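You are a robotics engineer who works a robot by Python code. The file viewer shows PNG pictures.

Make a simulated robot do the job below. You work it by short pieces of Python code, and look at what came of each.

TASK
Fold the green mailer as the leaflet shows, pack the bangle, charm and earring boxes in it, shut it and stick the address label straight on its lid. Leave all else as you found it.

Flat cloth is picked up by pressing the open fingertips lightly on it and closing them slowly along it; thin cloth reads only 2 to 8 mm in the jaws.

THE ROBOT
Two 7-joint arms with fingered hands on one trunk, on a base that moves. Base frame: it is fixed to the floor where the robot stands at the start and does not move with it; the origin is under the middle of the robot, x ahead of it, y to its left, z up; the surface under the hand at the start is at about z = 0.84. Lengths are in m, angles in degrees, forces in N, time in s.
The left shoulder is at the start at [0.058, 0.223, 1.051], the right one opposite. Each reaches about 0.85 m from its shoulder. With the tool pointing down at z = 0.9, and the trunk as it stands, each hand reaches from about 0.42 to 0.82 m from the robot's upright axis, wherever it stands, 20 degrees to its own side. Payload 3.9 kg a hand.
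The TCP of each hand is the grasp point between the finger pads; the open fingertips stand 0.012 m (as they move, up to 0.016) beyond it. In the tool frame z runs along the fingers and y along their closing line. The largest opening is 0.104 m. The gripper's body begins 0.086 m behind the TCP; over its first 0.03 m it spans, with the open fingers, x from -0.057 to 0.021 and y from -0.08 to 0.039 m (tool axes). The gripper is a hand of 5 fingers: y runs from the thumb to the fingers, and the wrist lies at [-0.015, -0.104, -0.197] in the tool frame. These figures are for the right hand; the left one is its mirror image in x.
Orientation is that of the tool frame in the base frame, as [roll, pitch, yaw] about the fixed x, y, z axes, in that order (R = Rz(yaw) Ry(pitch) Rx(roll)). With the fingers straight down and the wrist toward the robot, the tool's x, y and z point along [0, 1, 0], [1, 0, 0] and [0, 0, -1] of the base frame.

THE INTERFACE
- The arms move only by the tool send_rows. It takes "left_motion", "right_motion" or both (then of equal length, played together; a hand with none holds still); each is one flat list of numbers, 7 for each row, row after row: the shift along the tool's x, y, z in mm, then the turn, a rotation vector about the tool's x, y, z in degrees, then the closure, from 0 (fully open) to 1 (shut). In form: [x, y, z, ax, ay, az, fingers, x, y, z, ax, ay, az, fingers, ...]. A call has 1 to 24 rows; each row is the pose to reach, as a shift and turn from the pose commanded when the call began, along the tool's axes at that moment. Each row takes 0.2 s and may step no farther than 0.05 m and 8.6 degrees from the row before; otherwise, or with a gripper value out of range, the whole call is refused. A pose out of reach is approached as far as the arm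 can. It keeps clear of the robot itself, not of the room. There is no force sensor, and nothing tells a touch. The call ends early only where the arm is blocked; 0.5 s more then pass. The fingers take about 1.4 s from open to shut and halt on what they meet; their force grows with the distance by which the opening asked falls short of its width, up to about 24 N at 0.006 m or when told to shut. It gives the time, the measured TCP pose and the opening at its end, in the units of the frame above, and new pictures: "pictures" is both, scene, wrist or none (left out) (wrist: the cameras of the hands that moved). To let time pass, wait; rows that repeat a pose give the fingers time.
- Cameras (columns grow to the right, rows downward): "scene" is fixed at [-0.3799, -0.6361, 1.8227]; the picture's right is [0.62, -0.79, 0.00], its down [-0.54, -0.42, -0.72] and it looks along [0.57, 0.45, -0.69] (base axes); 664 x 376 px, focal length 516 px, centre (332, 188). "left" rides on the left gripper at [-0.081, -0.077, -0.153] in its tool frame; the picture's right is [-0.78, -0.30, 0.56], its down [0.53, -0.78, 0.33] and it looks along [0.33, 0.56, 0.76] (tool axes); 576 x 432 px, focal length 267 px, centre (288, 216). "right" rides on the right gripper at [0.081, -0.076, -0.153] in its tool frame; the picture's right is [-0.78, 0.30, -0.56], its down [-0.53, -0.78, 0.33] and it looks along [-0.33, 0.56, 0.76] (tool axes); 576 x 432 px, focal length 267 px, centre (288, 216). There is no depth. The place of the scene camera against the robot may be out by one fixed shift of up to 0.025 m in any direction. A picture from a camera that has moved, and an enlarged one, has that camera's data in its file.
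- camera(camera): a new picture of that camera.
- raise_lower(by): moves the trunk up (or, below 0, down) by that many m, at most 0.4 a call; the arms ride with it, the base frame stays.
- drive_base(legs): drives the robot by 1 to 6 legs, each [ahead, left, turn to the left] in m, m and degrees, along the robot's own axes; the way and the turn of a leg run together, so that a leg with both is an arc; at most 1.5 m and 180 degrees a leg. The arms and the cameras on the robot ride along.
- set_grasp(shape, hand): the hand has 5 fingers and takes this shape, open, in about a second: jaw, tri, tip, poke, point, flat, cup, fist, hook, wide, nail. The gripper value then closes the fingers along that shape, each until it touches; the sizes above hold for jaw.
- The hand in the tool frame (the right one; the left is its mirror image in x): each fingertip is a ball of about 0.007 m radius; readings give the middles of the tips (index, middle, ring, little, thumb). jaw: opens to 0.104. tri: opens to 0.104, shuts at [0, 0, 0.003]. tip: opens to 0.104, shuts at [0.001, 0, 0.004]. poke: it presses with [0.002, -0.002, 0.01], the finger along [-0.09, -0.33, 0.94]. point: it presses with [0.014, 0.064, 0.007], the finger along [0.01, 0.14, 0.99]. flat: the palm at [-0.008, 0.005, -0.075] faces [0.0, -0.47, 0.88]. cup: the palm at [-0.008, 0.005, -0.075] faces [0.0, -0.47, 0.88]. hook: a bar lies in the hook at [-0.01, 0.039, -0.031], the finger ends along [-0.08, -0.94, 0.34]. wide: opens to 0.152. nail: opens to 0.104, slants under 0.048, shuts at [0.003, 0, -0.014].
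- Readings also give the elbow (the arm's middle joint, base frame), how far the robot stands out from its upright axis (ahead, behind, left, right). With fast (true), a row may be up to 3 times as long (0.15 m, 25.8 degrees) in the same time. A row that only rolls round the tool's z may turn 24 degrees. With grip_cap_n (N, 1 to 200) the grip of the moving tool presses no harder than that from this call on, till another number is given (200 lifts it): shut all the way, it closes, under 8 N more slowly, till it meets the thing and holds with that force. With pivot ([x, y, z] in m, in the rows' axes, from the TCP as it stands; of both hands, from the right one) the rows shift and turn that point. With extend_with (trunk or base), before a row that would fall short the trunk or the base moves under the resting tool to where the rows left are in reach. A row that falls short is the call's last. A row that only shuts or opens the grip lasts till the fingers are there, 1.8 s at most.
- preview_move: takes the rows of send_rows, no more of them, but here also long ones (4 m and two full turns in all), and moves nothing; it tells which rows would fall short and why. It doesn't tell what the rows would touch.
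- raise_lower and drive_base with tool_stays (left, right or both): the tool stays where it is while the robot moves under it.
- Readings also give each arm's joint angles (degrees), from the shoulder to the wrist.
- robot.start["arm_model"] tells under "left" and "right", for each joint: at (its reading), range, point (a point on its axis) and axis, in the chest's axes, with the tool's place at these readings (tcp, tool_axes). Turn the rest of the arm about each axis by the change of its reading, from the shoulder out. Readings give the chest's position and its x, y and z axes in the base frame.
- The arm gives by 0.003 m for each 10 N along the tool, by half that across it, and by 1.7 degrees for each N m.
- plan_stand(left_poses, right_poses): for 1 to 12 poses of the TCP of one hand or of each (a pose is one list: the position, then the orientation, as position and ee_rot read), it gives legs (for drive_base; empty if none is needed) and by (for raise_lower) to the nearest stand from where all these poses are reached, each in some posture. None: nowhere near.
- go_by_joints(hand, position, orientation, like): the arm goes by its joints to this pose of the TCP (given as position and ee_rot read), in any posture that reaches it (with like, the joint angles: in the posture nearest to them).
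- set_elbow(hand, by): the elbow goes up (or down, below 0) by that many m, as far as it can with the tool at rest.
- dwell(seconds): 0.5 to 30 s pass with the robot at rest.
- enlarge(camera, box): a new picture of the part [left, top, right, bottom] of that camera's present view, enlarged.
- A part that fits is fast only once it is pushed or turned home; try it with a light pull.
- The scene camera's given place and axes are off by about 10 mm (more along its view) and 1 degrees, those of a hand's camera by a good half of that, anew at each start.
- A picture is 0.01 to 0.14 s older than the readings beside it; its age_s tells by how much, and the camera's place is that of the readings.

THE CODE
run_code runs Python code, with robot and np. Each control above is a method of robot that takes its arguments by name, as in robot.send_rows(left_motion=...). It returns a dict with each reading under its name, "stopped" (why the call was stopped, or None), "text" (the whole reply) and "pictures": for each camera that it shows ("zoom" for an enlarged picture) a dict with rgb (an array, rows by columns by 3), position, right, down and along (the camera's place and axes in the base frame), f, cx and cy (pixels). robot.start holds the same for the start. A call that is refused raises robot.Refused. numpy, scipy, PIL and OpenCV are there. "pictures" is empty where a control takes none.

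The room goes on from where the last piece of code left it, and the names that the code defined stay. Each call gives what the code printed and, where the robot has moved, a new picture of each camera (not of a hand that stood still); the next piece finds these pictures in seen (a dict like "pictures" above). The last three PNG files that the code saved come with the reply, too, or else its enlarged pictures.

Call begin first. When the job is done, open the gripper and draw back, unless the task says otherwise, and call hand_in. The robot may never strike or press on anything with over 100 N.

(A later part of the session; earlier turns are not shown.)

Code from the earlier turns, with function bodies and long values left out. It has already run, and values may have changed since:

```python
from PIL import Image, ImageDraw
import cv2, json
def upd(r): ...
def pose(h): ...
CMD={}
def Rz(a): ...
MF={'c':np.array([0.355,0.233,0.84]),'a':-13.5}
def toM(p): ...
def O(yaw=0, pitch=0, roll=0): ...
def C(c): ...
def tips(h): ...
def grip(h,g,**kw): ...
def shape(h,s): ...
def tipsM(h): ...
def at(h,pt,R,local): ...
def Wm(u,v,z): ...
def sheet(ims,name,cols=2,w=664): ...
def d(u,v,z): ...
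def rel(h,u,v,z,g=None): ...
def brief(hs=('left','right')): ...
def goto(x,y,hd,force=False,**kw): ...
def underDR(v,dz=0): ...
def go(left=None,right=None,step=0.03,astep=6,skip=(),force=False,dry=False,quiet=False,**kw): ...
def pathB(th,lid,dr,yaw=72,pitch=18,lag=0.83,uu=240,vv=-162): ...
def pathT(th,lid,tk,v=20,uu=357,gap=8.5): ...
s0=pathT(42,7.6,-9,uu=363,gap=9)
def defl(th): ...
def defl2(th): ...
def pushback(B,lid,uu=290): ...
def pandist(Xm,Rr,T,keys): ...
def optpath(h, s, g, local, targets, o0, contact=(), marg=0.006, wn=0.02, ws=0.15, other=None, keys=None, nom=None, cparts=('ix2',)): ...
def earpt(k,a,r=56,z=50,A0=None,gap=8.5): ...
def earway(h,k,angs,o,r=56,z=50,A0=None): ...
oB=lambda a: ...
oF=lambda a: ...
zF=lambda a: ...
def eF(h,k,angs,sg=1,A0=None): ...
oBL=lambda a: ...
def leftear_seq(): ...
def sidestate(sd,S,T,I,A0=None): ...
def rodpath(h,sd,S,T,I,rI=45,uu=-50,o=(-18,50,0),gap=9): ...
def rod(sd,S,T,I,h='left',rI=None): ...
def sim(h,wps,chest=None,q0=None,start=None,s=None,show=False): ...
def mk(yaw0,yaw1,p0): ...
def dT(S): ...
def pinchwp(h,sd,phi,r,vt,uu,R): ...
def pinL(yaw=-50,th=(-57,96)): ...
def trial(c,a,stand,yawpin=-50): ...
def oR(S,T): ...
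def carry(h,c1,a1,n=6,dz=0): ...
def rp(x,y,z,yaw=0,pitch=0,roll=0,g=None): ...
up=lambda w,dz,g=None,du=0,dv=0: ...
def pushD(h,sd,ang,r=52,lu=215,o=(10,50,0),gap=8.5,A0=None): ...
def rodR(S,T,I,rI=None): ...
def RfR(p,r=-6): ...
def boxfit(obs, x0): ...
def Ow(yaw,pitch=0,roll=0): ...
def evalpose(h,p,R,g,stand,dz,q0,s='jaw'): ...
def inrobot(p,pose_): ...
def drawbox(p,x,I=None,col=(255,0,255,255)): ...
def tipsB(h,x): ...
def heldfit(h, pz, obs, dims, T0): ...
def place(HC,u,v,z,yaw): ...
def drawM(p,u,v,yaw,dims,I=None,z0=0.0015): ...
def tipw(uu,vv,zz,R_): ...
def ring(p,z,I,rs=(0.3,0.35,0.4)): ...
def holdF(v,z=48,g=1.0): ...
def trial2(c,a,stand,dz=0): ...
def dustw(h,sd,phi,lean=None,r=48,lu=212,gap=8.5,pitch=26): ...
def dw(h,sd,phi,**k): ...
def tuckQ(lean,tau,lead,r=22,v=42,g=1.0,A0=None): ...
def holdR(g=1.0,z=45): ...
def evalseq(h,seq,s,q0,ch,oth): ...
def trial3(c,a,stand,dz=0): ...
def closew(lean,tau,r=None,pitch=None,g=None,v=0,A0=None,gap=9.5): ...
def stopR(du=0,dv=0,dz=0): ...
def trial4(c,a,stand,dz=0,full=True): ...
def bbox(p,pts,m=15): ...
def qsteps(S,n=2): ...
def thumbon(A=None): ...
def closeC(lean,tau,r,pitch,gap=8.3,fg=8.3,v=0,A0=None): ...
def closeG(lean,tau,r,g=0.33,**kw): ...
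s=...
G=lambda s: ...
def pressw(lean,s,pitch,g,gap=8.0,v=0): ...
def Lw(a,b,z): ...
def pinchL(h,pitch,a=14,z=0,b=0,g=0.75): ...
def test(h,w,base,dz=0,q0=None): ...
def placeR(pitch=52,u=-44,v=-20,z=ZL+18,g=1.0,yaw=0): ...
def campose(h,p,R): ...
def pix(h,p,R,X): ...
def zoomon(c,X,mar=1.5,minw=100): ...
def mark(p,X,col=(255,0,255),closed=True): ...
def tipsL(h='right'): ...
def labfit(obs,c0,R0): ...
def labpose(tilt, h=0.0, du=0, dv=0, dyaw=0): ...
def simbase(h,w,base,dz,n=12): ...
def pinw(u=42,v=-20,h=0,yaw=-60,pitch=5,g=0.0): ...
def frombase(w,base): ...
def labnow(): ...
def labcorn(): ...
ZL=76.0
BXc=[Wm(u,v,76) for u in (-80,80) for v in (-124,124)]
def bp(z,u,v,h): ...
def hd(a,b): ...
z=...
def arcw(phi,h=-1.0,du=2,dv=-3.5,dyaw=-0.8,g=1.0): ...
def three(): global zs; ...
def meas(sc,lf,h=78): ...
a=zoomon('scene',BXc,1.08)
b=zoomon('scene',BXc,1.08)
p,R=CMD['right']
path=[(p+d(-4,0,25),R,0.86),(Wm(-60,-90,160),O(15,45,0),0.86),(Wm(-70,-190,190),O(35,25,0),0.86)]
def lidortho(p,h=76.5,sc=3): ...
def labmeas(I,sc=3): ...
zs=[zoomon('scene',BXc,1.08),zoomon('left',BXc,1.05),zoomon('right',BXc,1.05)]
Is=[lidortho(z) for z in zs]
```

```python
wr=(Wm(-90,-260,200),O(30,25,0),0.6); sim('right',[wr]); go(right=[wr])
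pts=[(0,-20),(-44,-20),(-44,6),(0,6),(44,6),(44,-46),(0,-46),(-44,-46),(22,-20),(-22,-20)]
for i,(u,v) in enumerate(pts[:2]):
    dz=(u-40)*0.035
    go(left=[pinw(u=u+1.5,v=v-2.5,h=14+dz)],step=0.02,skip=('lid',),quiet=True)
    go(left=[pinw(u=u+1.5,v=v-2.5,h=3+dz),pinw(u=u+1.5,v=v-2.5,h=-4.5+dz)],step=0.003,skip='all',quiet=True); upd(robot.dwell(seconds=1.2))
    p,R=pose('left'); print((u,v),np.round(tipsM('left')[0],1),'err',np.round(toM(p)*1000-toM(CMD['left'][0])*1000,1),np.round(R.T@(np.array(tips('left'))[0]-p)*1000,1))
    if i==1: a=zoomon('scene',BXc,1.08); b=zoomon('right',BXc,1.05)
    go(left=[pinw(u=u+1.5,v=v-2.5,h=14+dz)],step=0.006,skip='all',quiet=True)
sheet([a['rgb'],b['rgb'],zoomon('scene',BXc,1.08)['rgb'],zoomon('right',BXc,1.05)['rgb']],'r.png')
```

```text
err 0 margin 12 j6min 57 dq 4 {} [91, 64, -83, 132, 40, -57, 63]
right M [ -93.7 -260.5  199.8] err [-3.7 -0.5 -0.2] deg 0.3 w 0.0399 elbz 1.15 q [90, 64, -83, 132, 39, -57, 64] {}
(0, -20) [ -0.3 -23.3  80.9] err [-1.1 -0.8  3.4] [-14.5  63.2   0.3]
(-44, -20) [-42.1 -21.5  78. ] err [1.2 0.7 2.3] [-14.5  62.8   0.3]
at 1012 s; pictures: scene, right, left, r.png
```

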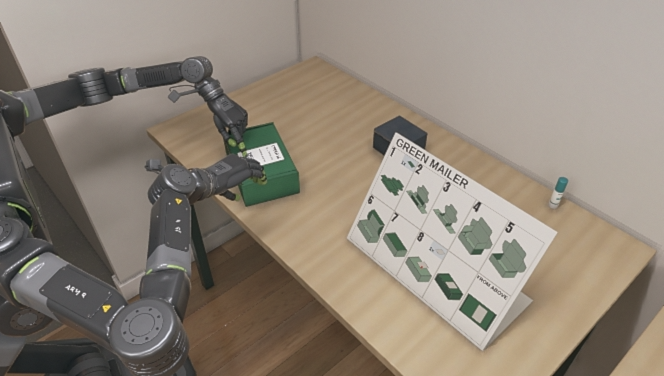

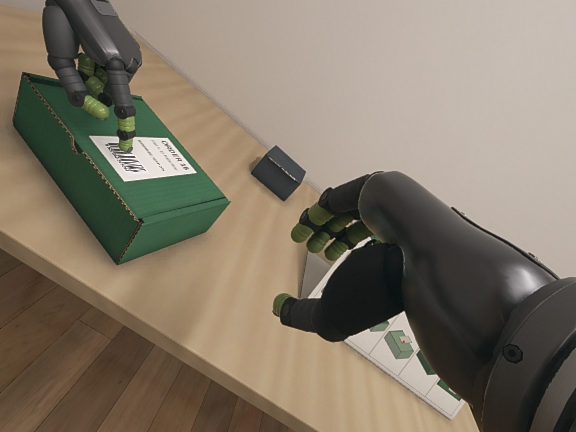

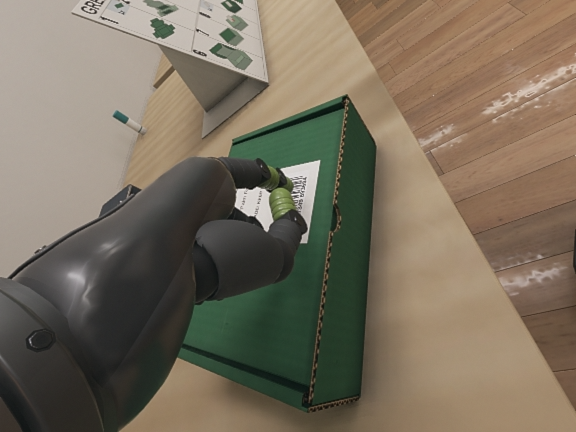

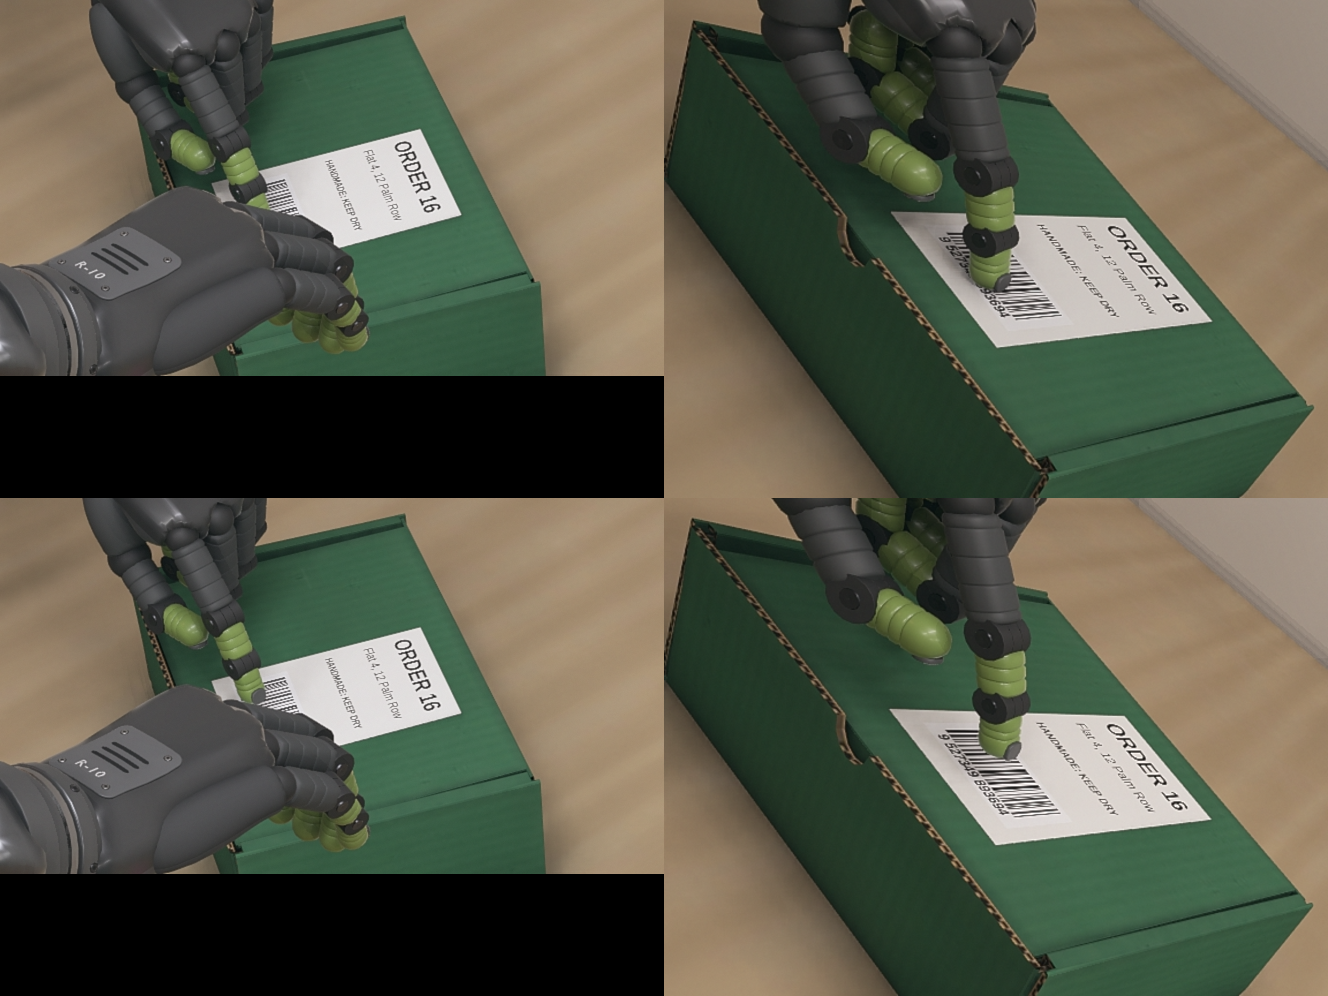

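```python
for i,(u,v) in enumerate(pts[2:]+pts[:2][::-1]):
    dz=(u-40)*0.035
    go(left=[pinw(u=u+1.5,v=v-2.5,h=14+dz)],step=0.02,skip=('lid',),quiet=True)
    go(left=[pinw(u=u+1.5,v=v-2.5,h=3+dz),pinw(u=u+1.5,v=v-2.5,h=-6.5+dz)],step=0.003,skip='all',quiet=True); upd(robot.dwell(seconds=1.2))
    p,R=pose('left'); print((u,v),np.round(tipsM('left')[0],1),'err',np.round(toM(p)*1000-toM(CMD['left'][0])*1000,1),np.round(R.T@(np.array(tips('left'))[0]-p)*1000,1))
    go(left=[pinw(u=u+1.5,v=v-2.5,h=14+dz)],step=0.006,skip='all',quiet=True)
go(left=[pinw(u=42,v=40,h=90)],skip=('lid',))
zs=[zoomon('scene',BXc,1.08),zoomon('left',BXc,1.05),zoomon('right',BXc,1.05)]
Is=[lidortho(z) for z in zs]
for I in Is[1:]: labmeas(I)
sheet([z['rgb'] for z in zs]+[Is[1]],'r.png')
```

```text
(-44, 6) [-42.1   4.3  78.5] err [ 0.3 -0.   4. ] [-13.5  62.9  -0.1]
(0, 6) [ 0.1  4.5 82.2] err [-0.8  0.7  5.4] [-14.3  63.1  -0.8]
(44, 6) [45.   4.4 83. ] err [0.1 0.1 6.1] [-14.2  62.5   0.4]
(44, -46) [ 45.3 -48.5  81.9] err [ 0.  -0.8  4.7] [-13.7  62.8   0.2]
(0, -46) [  2.4 -47.2  81.8] err [1.  0.2 5.6] [-13.5  62.6  -0.5]
(-44, -46) [-41.7 -47.   78.7] err [0.7 1.1 4.5] [-13.7  63.3   0.1]
(22, -20) [ 25.1 -20.4  81.4] err [1.6 1.6 4.7] [-13.6  63.2   0. ]
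(-22, -20) [-21.4 -21.2  79.6] err [-1.1  0.6  4.2] [-13.5  63.1  -0.2]
(-44, -20) [-43.5 -21.6  78.5] err [-0.9  0.6  3.9] [-14.1  63.2  -0.1]
(0, -20) [  2.7 -20.9  79.9] err [1.1 0.5 4.1] [-13.4  62.6  -0. ]
left M [ 22.7  99.8 168.6] err [ 0.2 -1.9  1.1] deg 0.4 w 0.0001 elbz 1.15 q [89, 18, -60, 30, 100, -81, -62] {}
label centre u -1.4 v -19.4 size 118.3 x 78.4 heading -1.48
label centre u -0.5 v -21.1 size 122.3 x 77.1 heading 1.51
at 1068 s; pictures: scene, left, r.png
```

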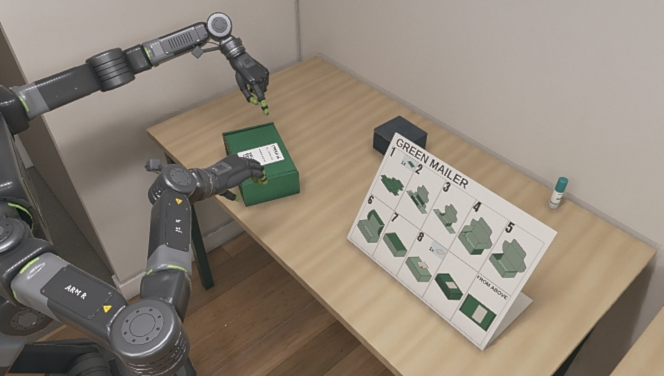

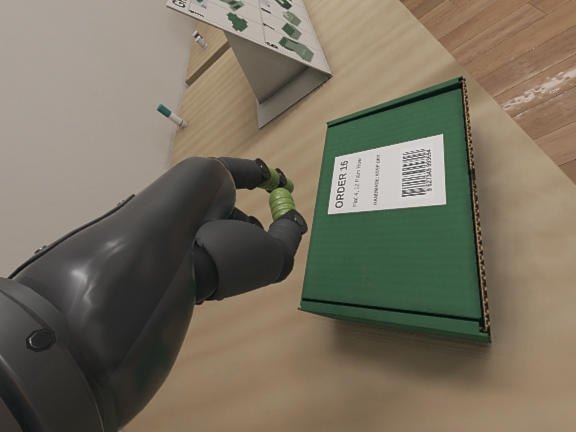

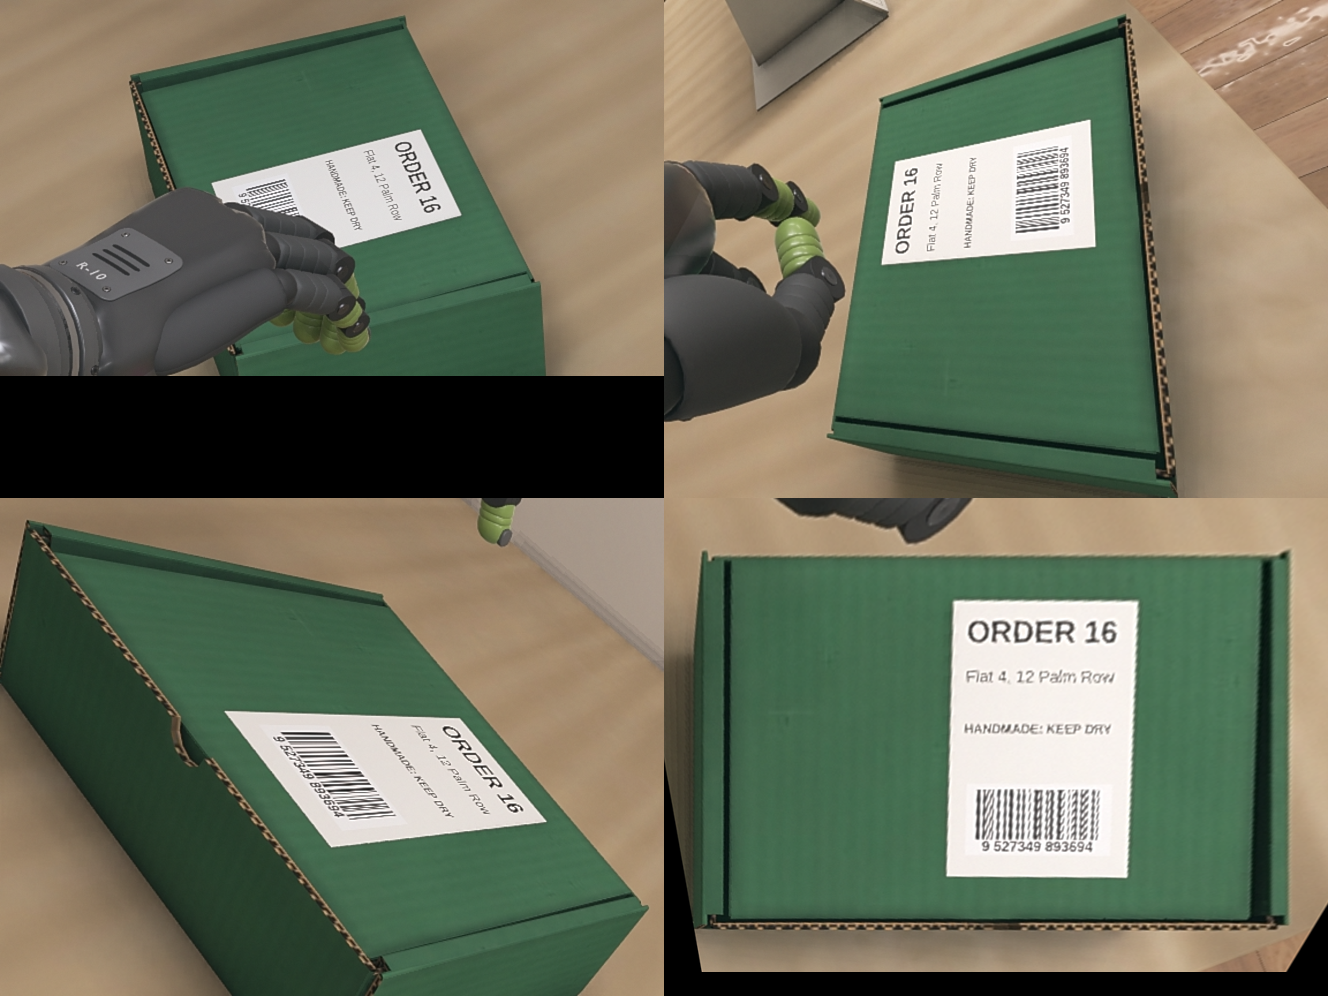

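```python
grip('right',1.0,grip_cap_n=200)
def steady(h): 
    R=O(35,8,0); return at('right',(15,-84,ZL-1+7+h),R,(2,4,4)),R,1.0
path=[steady(70),steady(12)]
sim('right',path); go(right=path,skip=('lid',))
go(right=[steady(3),steady(-4.5)],step=0.003,skip='all'); print(tipsM('right'))
dz=-40*0.035
go(left=[pinw(u=8,v=-28,h=40),pinw(u=8,v=-28,h=10)],skip=('lid',))
a=zoomon('right',BXc,1.05); a2=zoomon('scene',BXc,1.08)
go(left=[pinw(u=8,v=-28,h=-3+dz)],step=0.003,skip='all'); print(tipsM('left')[0])
go(left=[pinw(u=-1,v=-12,h=-3+dz)],step=0.002,skip='all'); print(tipsM('left')[0])
go(left=[pinw(u=-1,v=-12,h=14),pinw(u=8,v=-28,h=14),pinw(u=8,v=-28,h=10)],step=0.006,skip='all',quiet=True)
b=zoomon('right',BXc,1.05); b2=zoomon('scene',BXc,1.08)
sheet([lidortho(a),lidortho(b),a2['rgb'],b2['rgb']],'r.png')
```

```text
err 0 margin 18 j6min 54 dq 11 {} [88, 23, -89, 83, 54, -54, 47]
right M [ 10.8 -83.8 101.6] err [0.7 1.1 4.2] deg 0.2 w 0.0 elbz 1.14 q [88, 23, -90, 83, 54, -54, 47] {}
right M [ 12.6 -86.1  86.4] err [ 2.4 -1.1  5.5] deg 0.7 w 0.0 elbz 1.13 q [87, 23, -90, 83, 52, -52, 48] {}
[[   5.8  -79.7   83.9]
 [  21.8  -95.    83.4]
 [  31.5 -107.7   87. ]
 [  40.3 -118.6   99. ]
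 [  19.   -81.3   89.4]]
left M [-10.8  34.7  89. ] err [0.7 0.9 1.5] deg 0.1 w 0.0001 elbz 1.08 q [77, 26, -63, 59, 97, -68, -47] {}
left M [-10.5  35.5  75.6] err [1.  1.7 2.5] deg 0.2 w 0.0001 elbz 1.08 q [76, 26, -63, 58, 97, -67, -48] {}
[  8.7 -26.1  82.1]
left M [-20.2  50.3  76.8] err [0.4 0.6 3.7] deg 0.2 w 0.0961 elbz 1.07 q [75, 28, -62, 61, 97, -68, -48] {}
[ -1.  -10.2  81.2]
at 1083 s; pictures: scene, right, left, r.png
```

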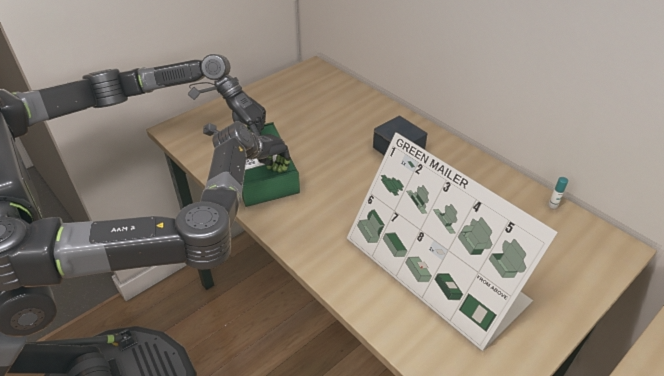

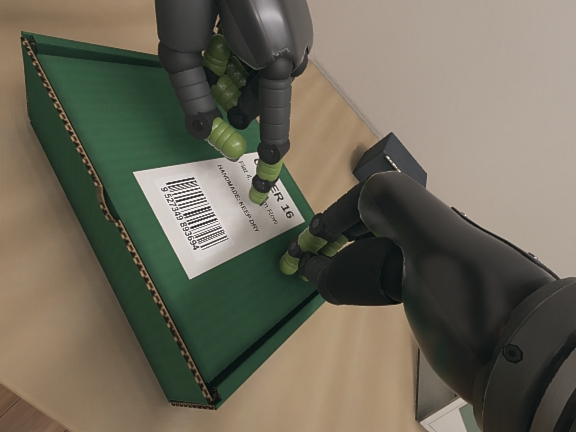

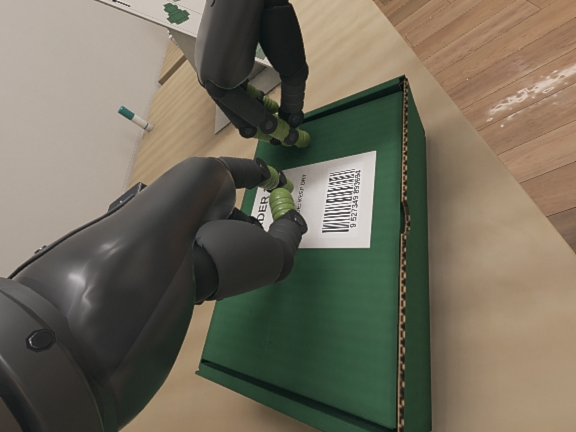

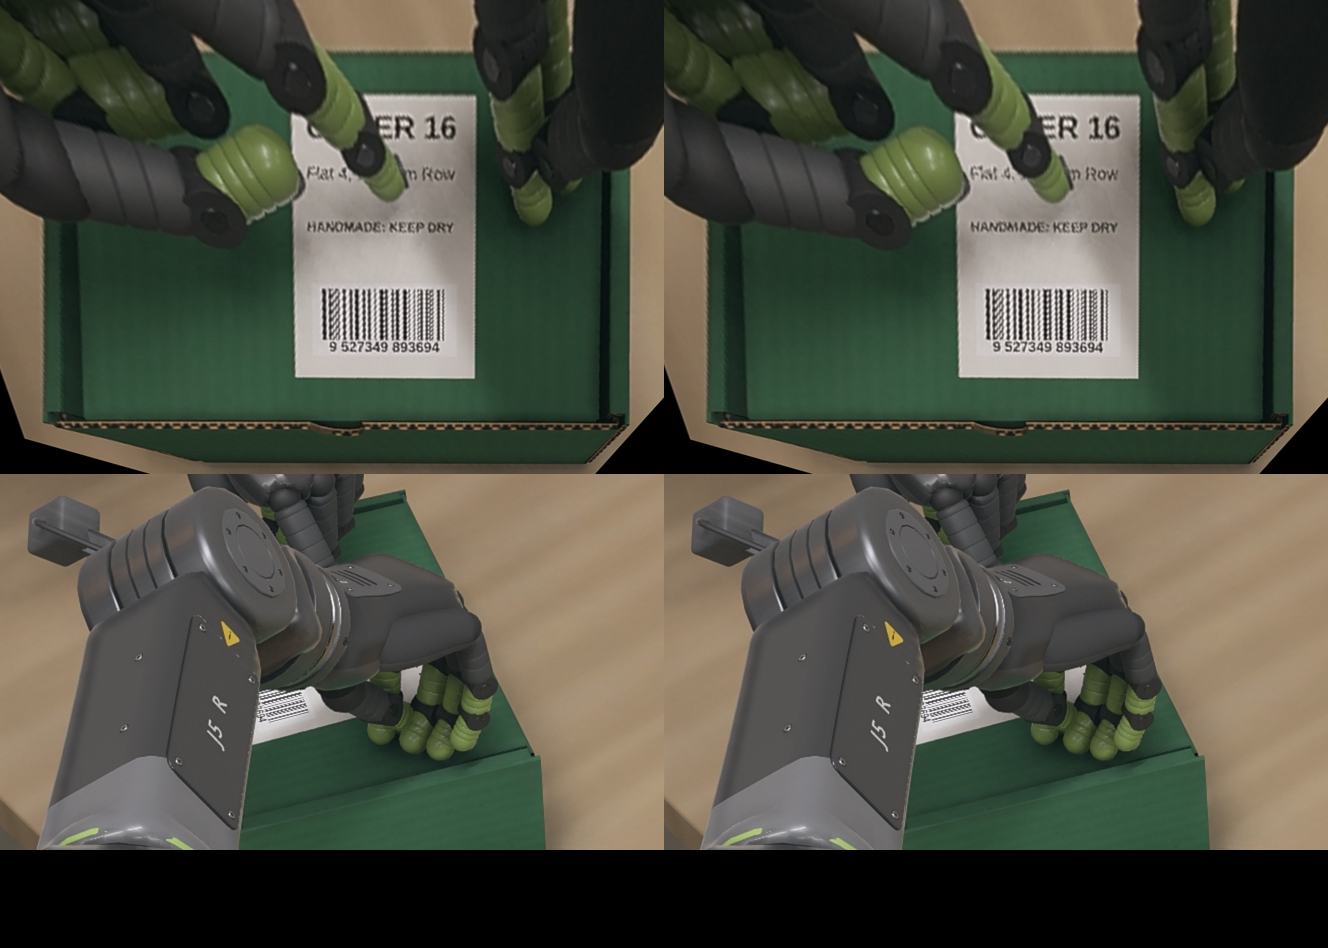

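```python
go(left=[pinw(u=8,v=0,h=60),pinw(u=0,v=80,h=170,yaw=-30,pitch=15)],skip=('lid',))
go(right=[steady(15)],step=0.005,skip='all',quiet=True)
go(right=[steady(70),(Wm(-50,-190,220),O(30,20,0),1.0)],skip=('lid',))
grip('right',0.0); shape('left','jaw')
goto(-0.33,0.27,-14)
upd(robot.dwell(seconds=8)); brief()
s=C('scene'); s0=robot.start['pictures']['scene']
z=zoomon('scene',BXc+[Wm(-80,-124,0)],1.2)
sheet([s0['rgb'],s['rgb'],z['rgb'],lidortho(z)],'r.png')
Image.fromarray(np.clip(np.abs(s0['rgb'].astype(int)-s['rgb'].astype(int))*3,0,255).astype(np.uint8)).resize((1328,752)).save('d.png')
```

```text
BAD {('left', 'wall'): (8, 'elbow', 7)}
Traceback (most recent call last):
  File "code271", line 1, in <module>
    go(left=[pinw(u=8,v=0,h=60),pinw(u=0,v=80,h=170,yaw=-30,pitch=15)],skip=('lid',))
    ~~^^^^^^^^^^^^^^^^^^^^^^^^^^^^^^^^^^^^^^^^^^^^^^^^^^^^^^^^^^^^^^^^^^^^^^^^^^^^^^^
  File "code59", line 28, in go
    if bad and not force: raise RuntimeError('path refused')
                          ^^^^^^^^^^^^^^^^^^^^^^^^^^^^^^^^^^
RuntimeError: path refused
at 1083 s; pictures: none, as the robot has not moved
```

```python
go(left=[pinw(u=8,v=-10,h=60),pinw(u=25,v=25,h=150,yaw=-55,pitch=10)],skip=('lid',))
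go(right=[steady(15)],step=0.005,skip='all',quiet=True)
go(right=[steady(70),(Wm(-50,-190,220),O(30,20,0),1.0)],skip=('lid',))
grip('right',0.0); shape('left','jaw')
goto(-0.29,0.20,-20); goto(-0.40,0.15,-20)
upd(robot.dwell(seconds=8)); brief()
s=C('scene'); s0=robot.start['pictures']['scene']
z=zoomon('scene',BXc+[Wm(-80,-124,0)],1.2)
sheet([s0['rgb'],s['rgb'],z['rgb'],lidortho(z)],'r.png')
Image.fromarray(np.clip(np.abs(s0['rgb'].astype(int)-s['rgb'].astype(int))*3,0,255).astype(np.uint8)).resize((1328,752)).save('d.png')
```

```text
left M [ -0.8  85.2 225.2] err [-1.4  0.9  3.2] deg 0.1 w 0.0 elbz 1.14 q [88, 28, -58, 54, 100, -77, -44] {}
right M [ -52.1 -192.   220.4] err [-2.1 -2.   0.4] deg 0.2 w 0.0 elbz 1.17 q [96, 48, -83, 117, 48, -63, 60] {}
base [-0.2879, 0.2032, -20.1] None
base [-0.3939, 0.1526, -20.5] None
left M [ -24.1 -170.1  223.8] err [-0.3  0.1  0.4] deg 0.1 w 0.0965 elbz 1.15 q [88, 28, -58, 53, 100, -77, -44] {}
right M [ -78.6 -448.6  221.3] err [-0.3  0.2  0. ] deg 0.0 w 0.0945 elbz 1.18 q [96, 48, -83, 117, 48, -63, 60] {}
at 1107 s; pictures: scene, right, left, r.png, d.png
```

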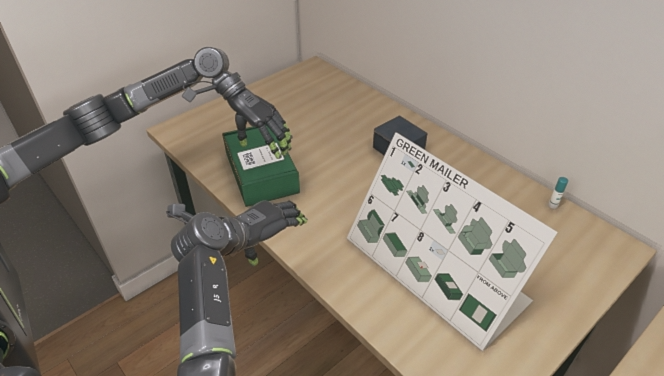

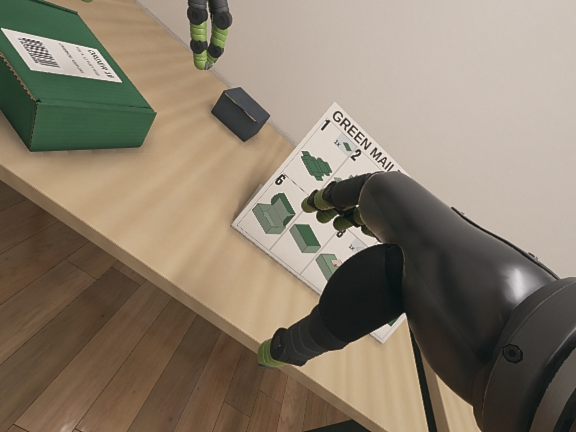

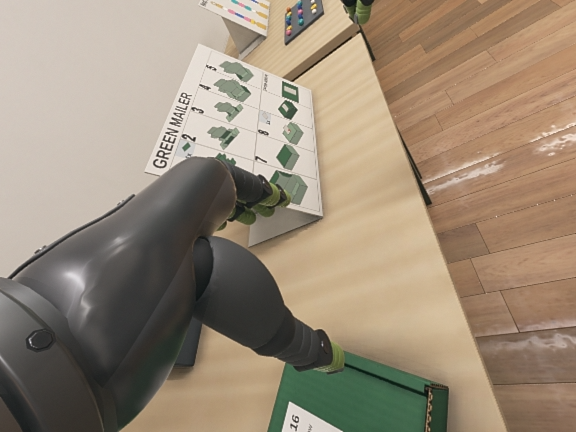

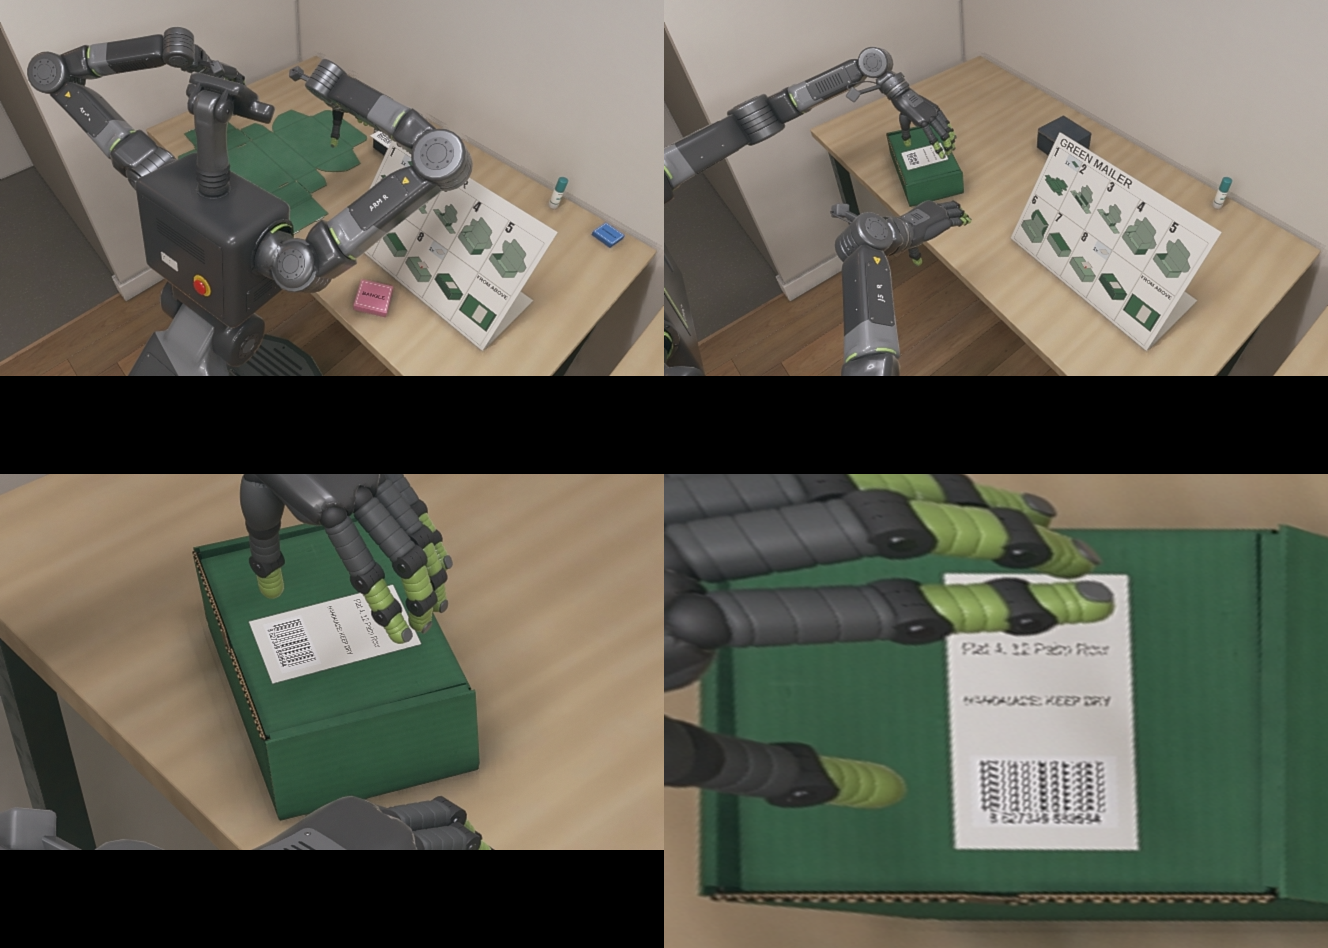

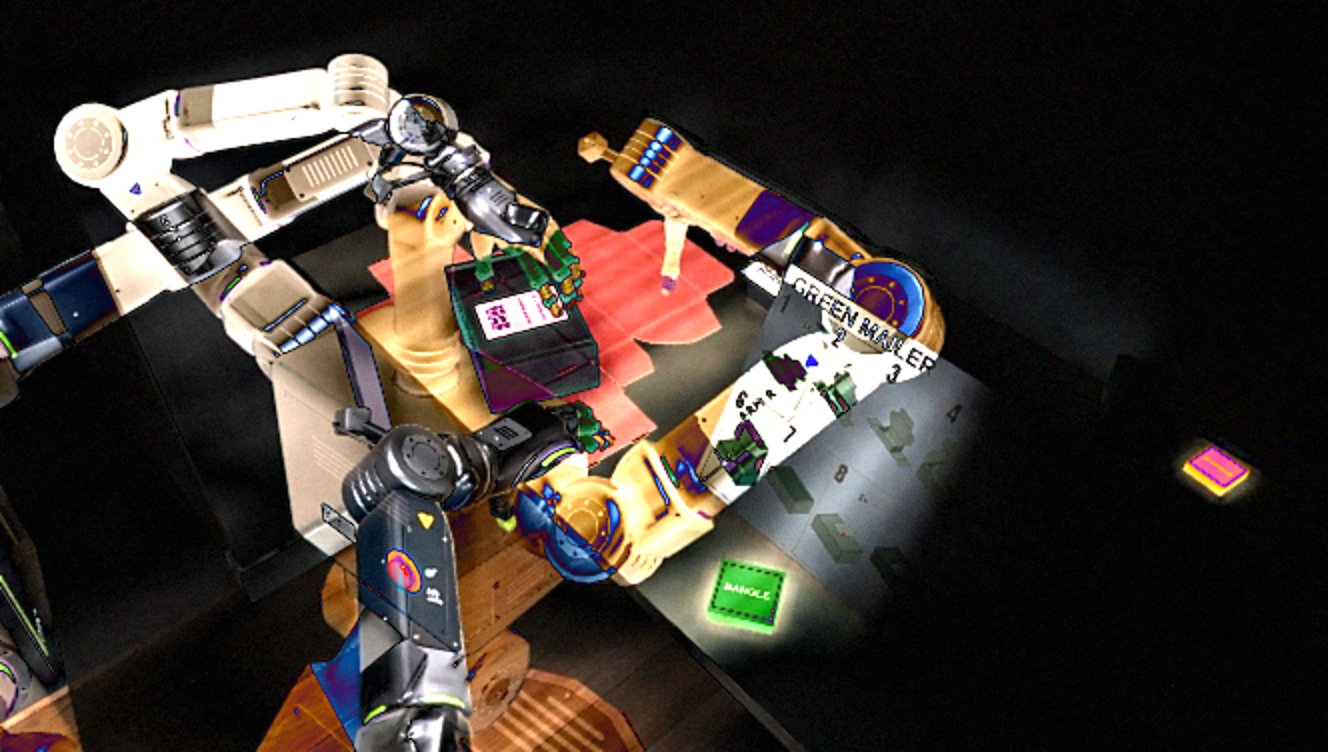

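```python
wl=rp(0.48,0.16,1.15,-25,15,0,0.0); sim('left',[wl]); go(left=[wl])
upd(robot.dwell(seconds=10))
z=zoomon('scene',BXc+[Wm(-80,-124,0)],1.2)
def lidortho2(p,sc=3):
    us=np.arange(100,-100,-1/sc); vs=np.arange(140,-140,-1/sc); U,V=np.meshgrid(us,vs,indexing='ij')
    X=MF['c']+np.stack([U,V,76.5+(U-40)*0.042],-1)/1000@Rz(MF['a']).T; D=X-p['position']; w=D@p['along']
    return cv2.remap(p['rgb'],(p['cx']+p['f']*(D@p['right'])/w-0.5).astype(np.float32),(p['cy']+p['f']*(D@p['down'])/w-0.5).astype(np.float32),cv2.INTER_CUBIC)
zl=zoomon('left',BXc+[Wm(-80,-124,0),Wm(-80,124,0)],1.15)
for p in (z,zl): labmeas(lidortho2(p))
sheet([z['rgb'],lidortho2(z),zl['rgb'],zoomon('right',BXc+[Wm(-80,-124,0)],1.15)['rgb']],'r.png')
```

```text
err 0 margin 26 j6min 68 dq 17 {} [91, 53, -56, 118, 72, -78, 38]
left M [-184.7 -198.   306.3] err [-2.6 -2.  -0.5] deg 0.4 w 0.0965 elbz 1.17 q [94, 54, -59, 119, 72, -77, 39] {}
label centre u -0.0 v -16.9 size 115.5 x 78.0 heading -0.60
Traceback (most recent call last):
  File "code273", line 9, in <module>
    for p in (z,zl): labmeas(lidortho2(p))
                     ~~~~~~~^^^^^^^^^^^^^^
  File "code267", line 11, in labmeas
    cs,_=cv2.findContours(m,cv2.RETR_EXTERNAL,cv2.CHAIN_APPROX_NONE); c=max(cs,key=cv2.contourArea); (x,y),(w,h),a=cv2.minAreaRect(c)
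                                                                        ~~~^^^^^^^^^^^^^^^^^^^^^^^^
ValueError: max() iterable argument is empty
at 1122 s; pictures: scene, left, 1477_zoom.png, 1479_zoom.png
```

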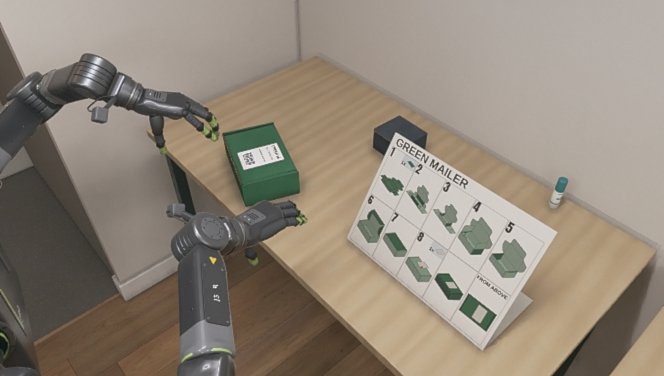

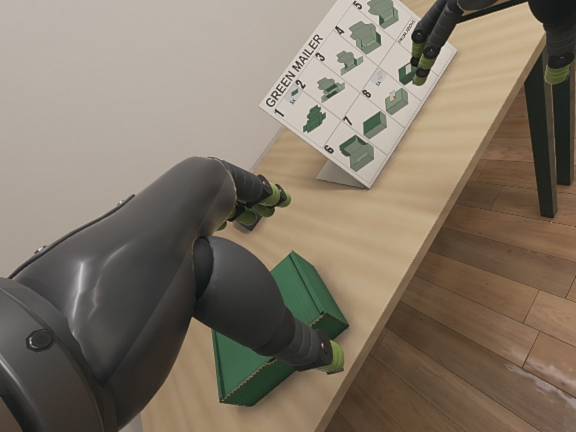

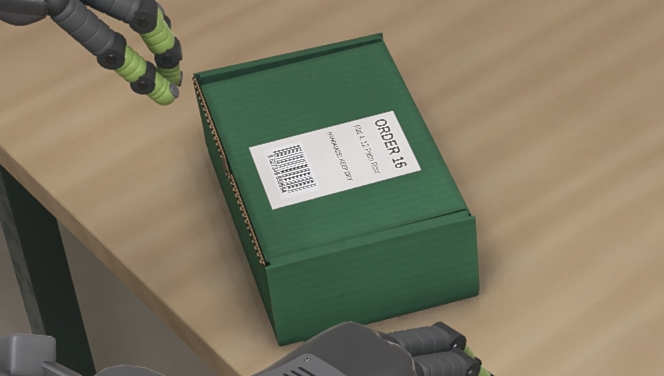

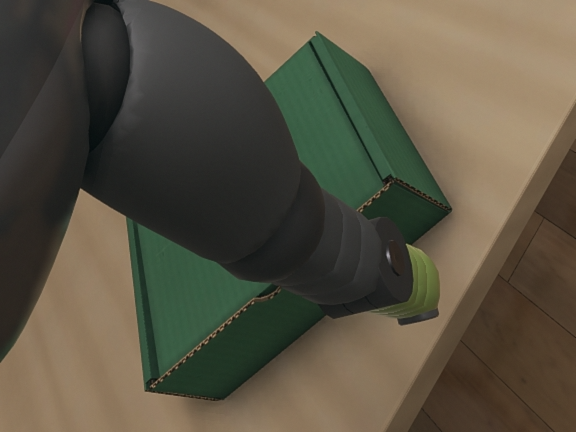

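Request:
hand_in()

```text
Handed in.
```

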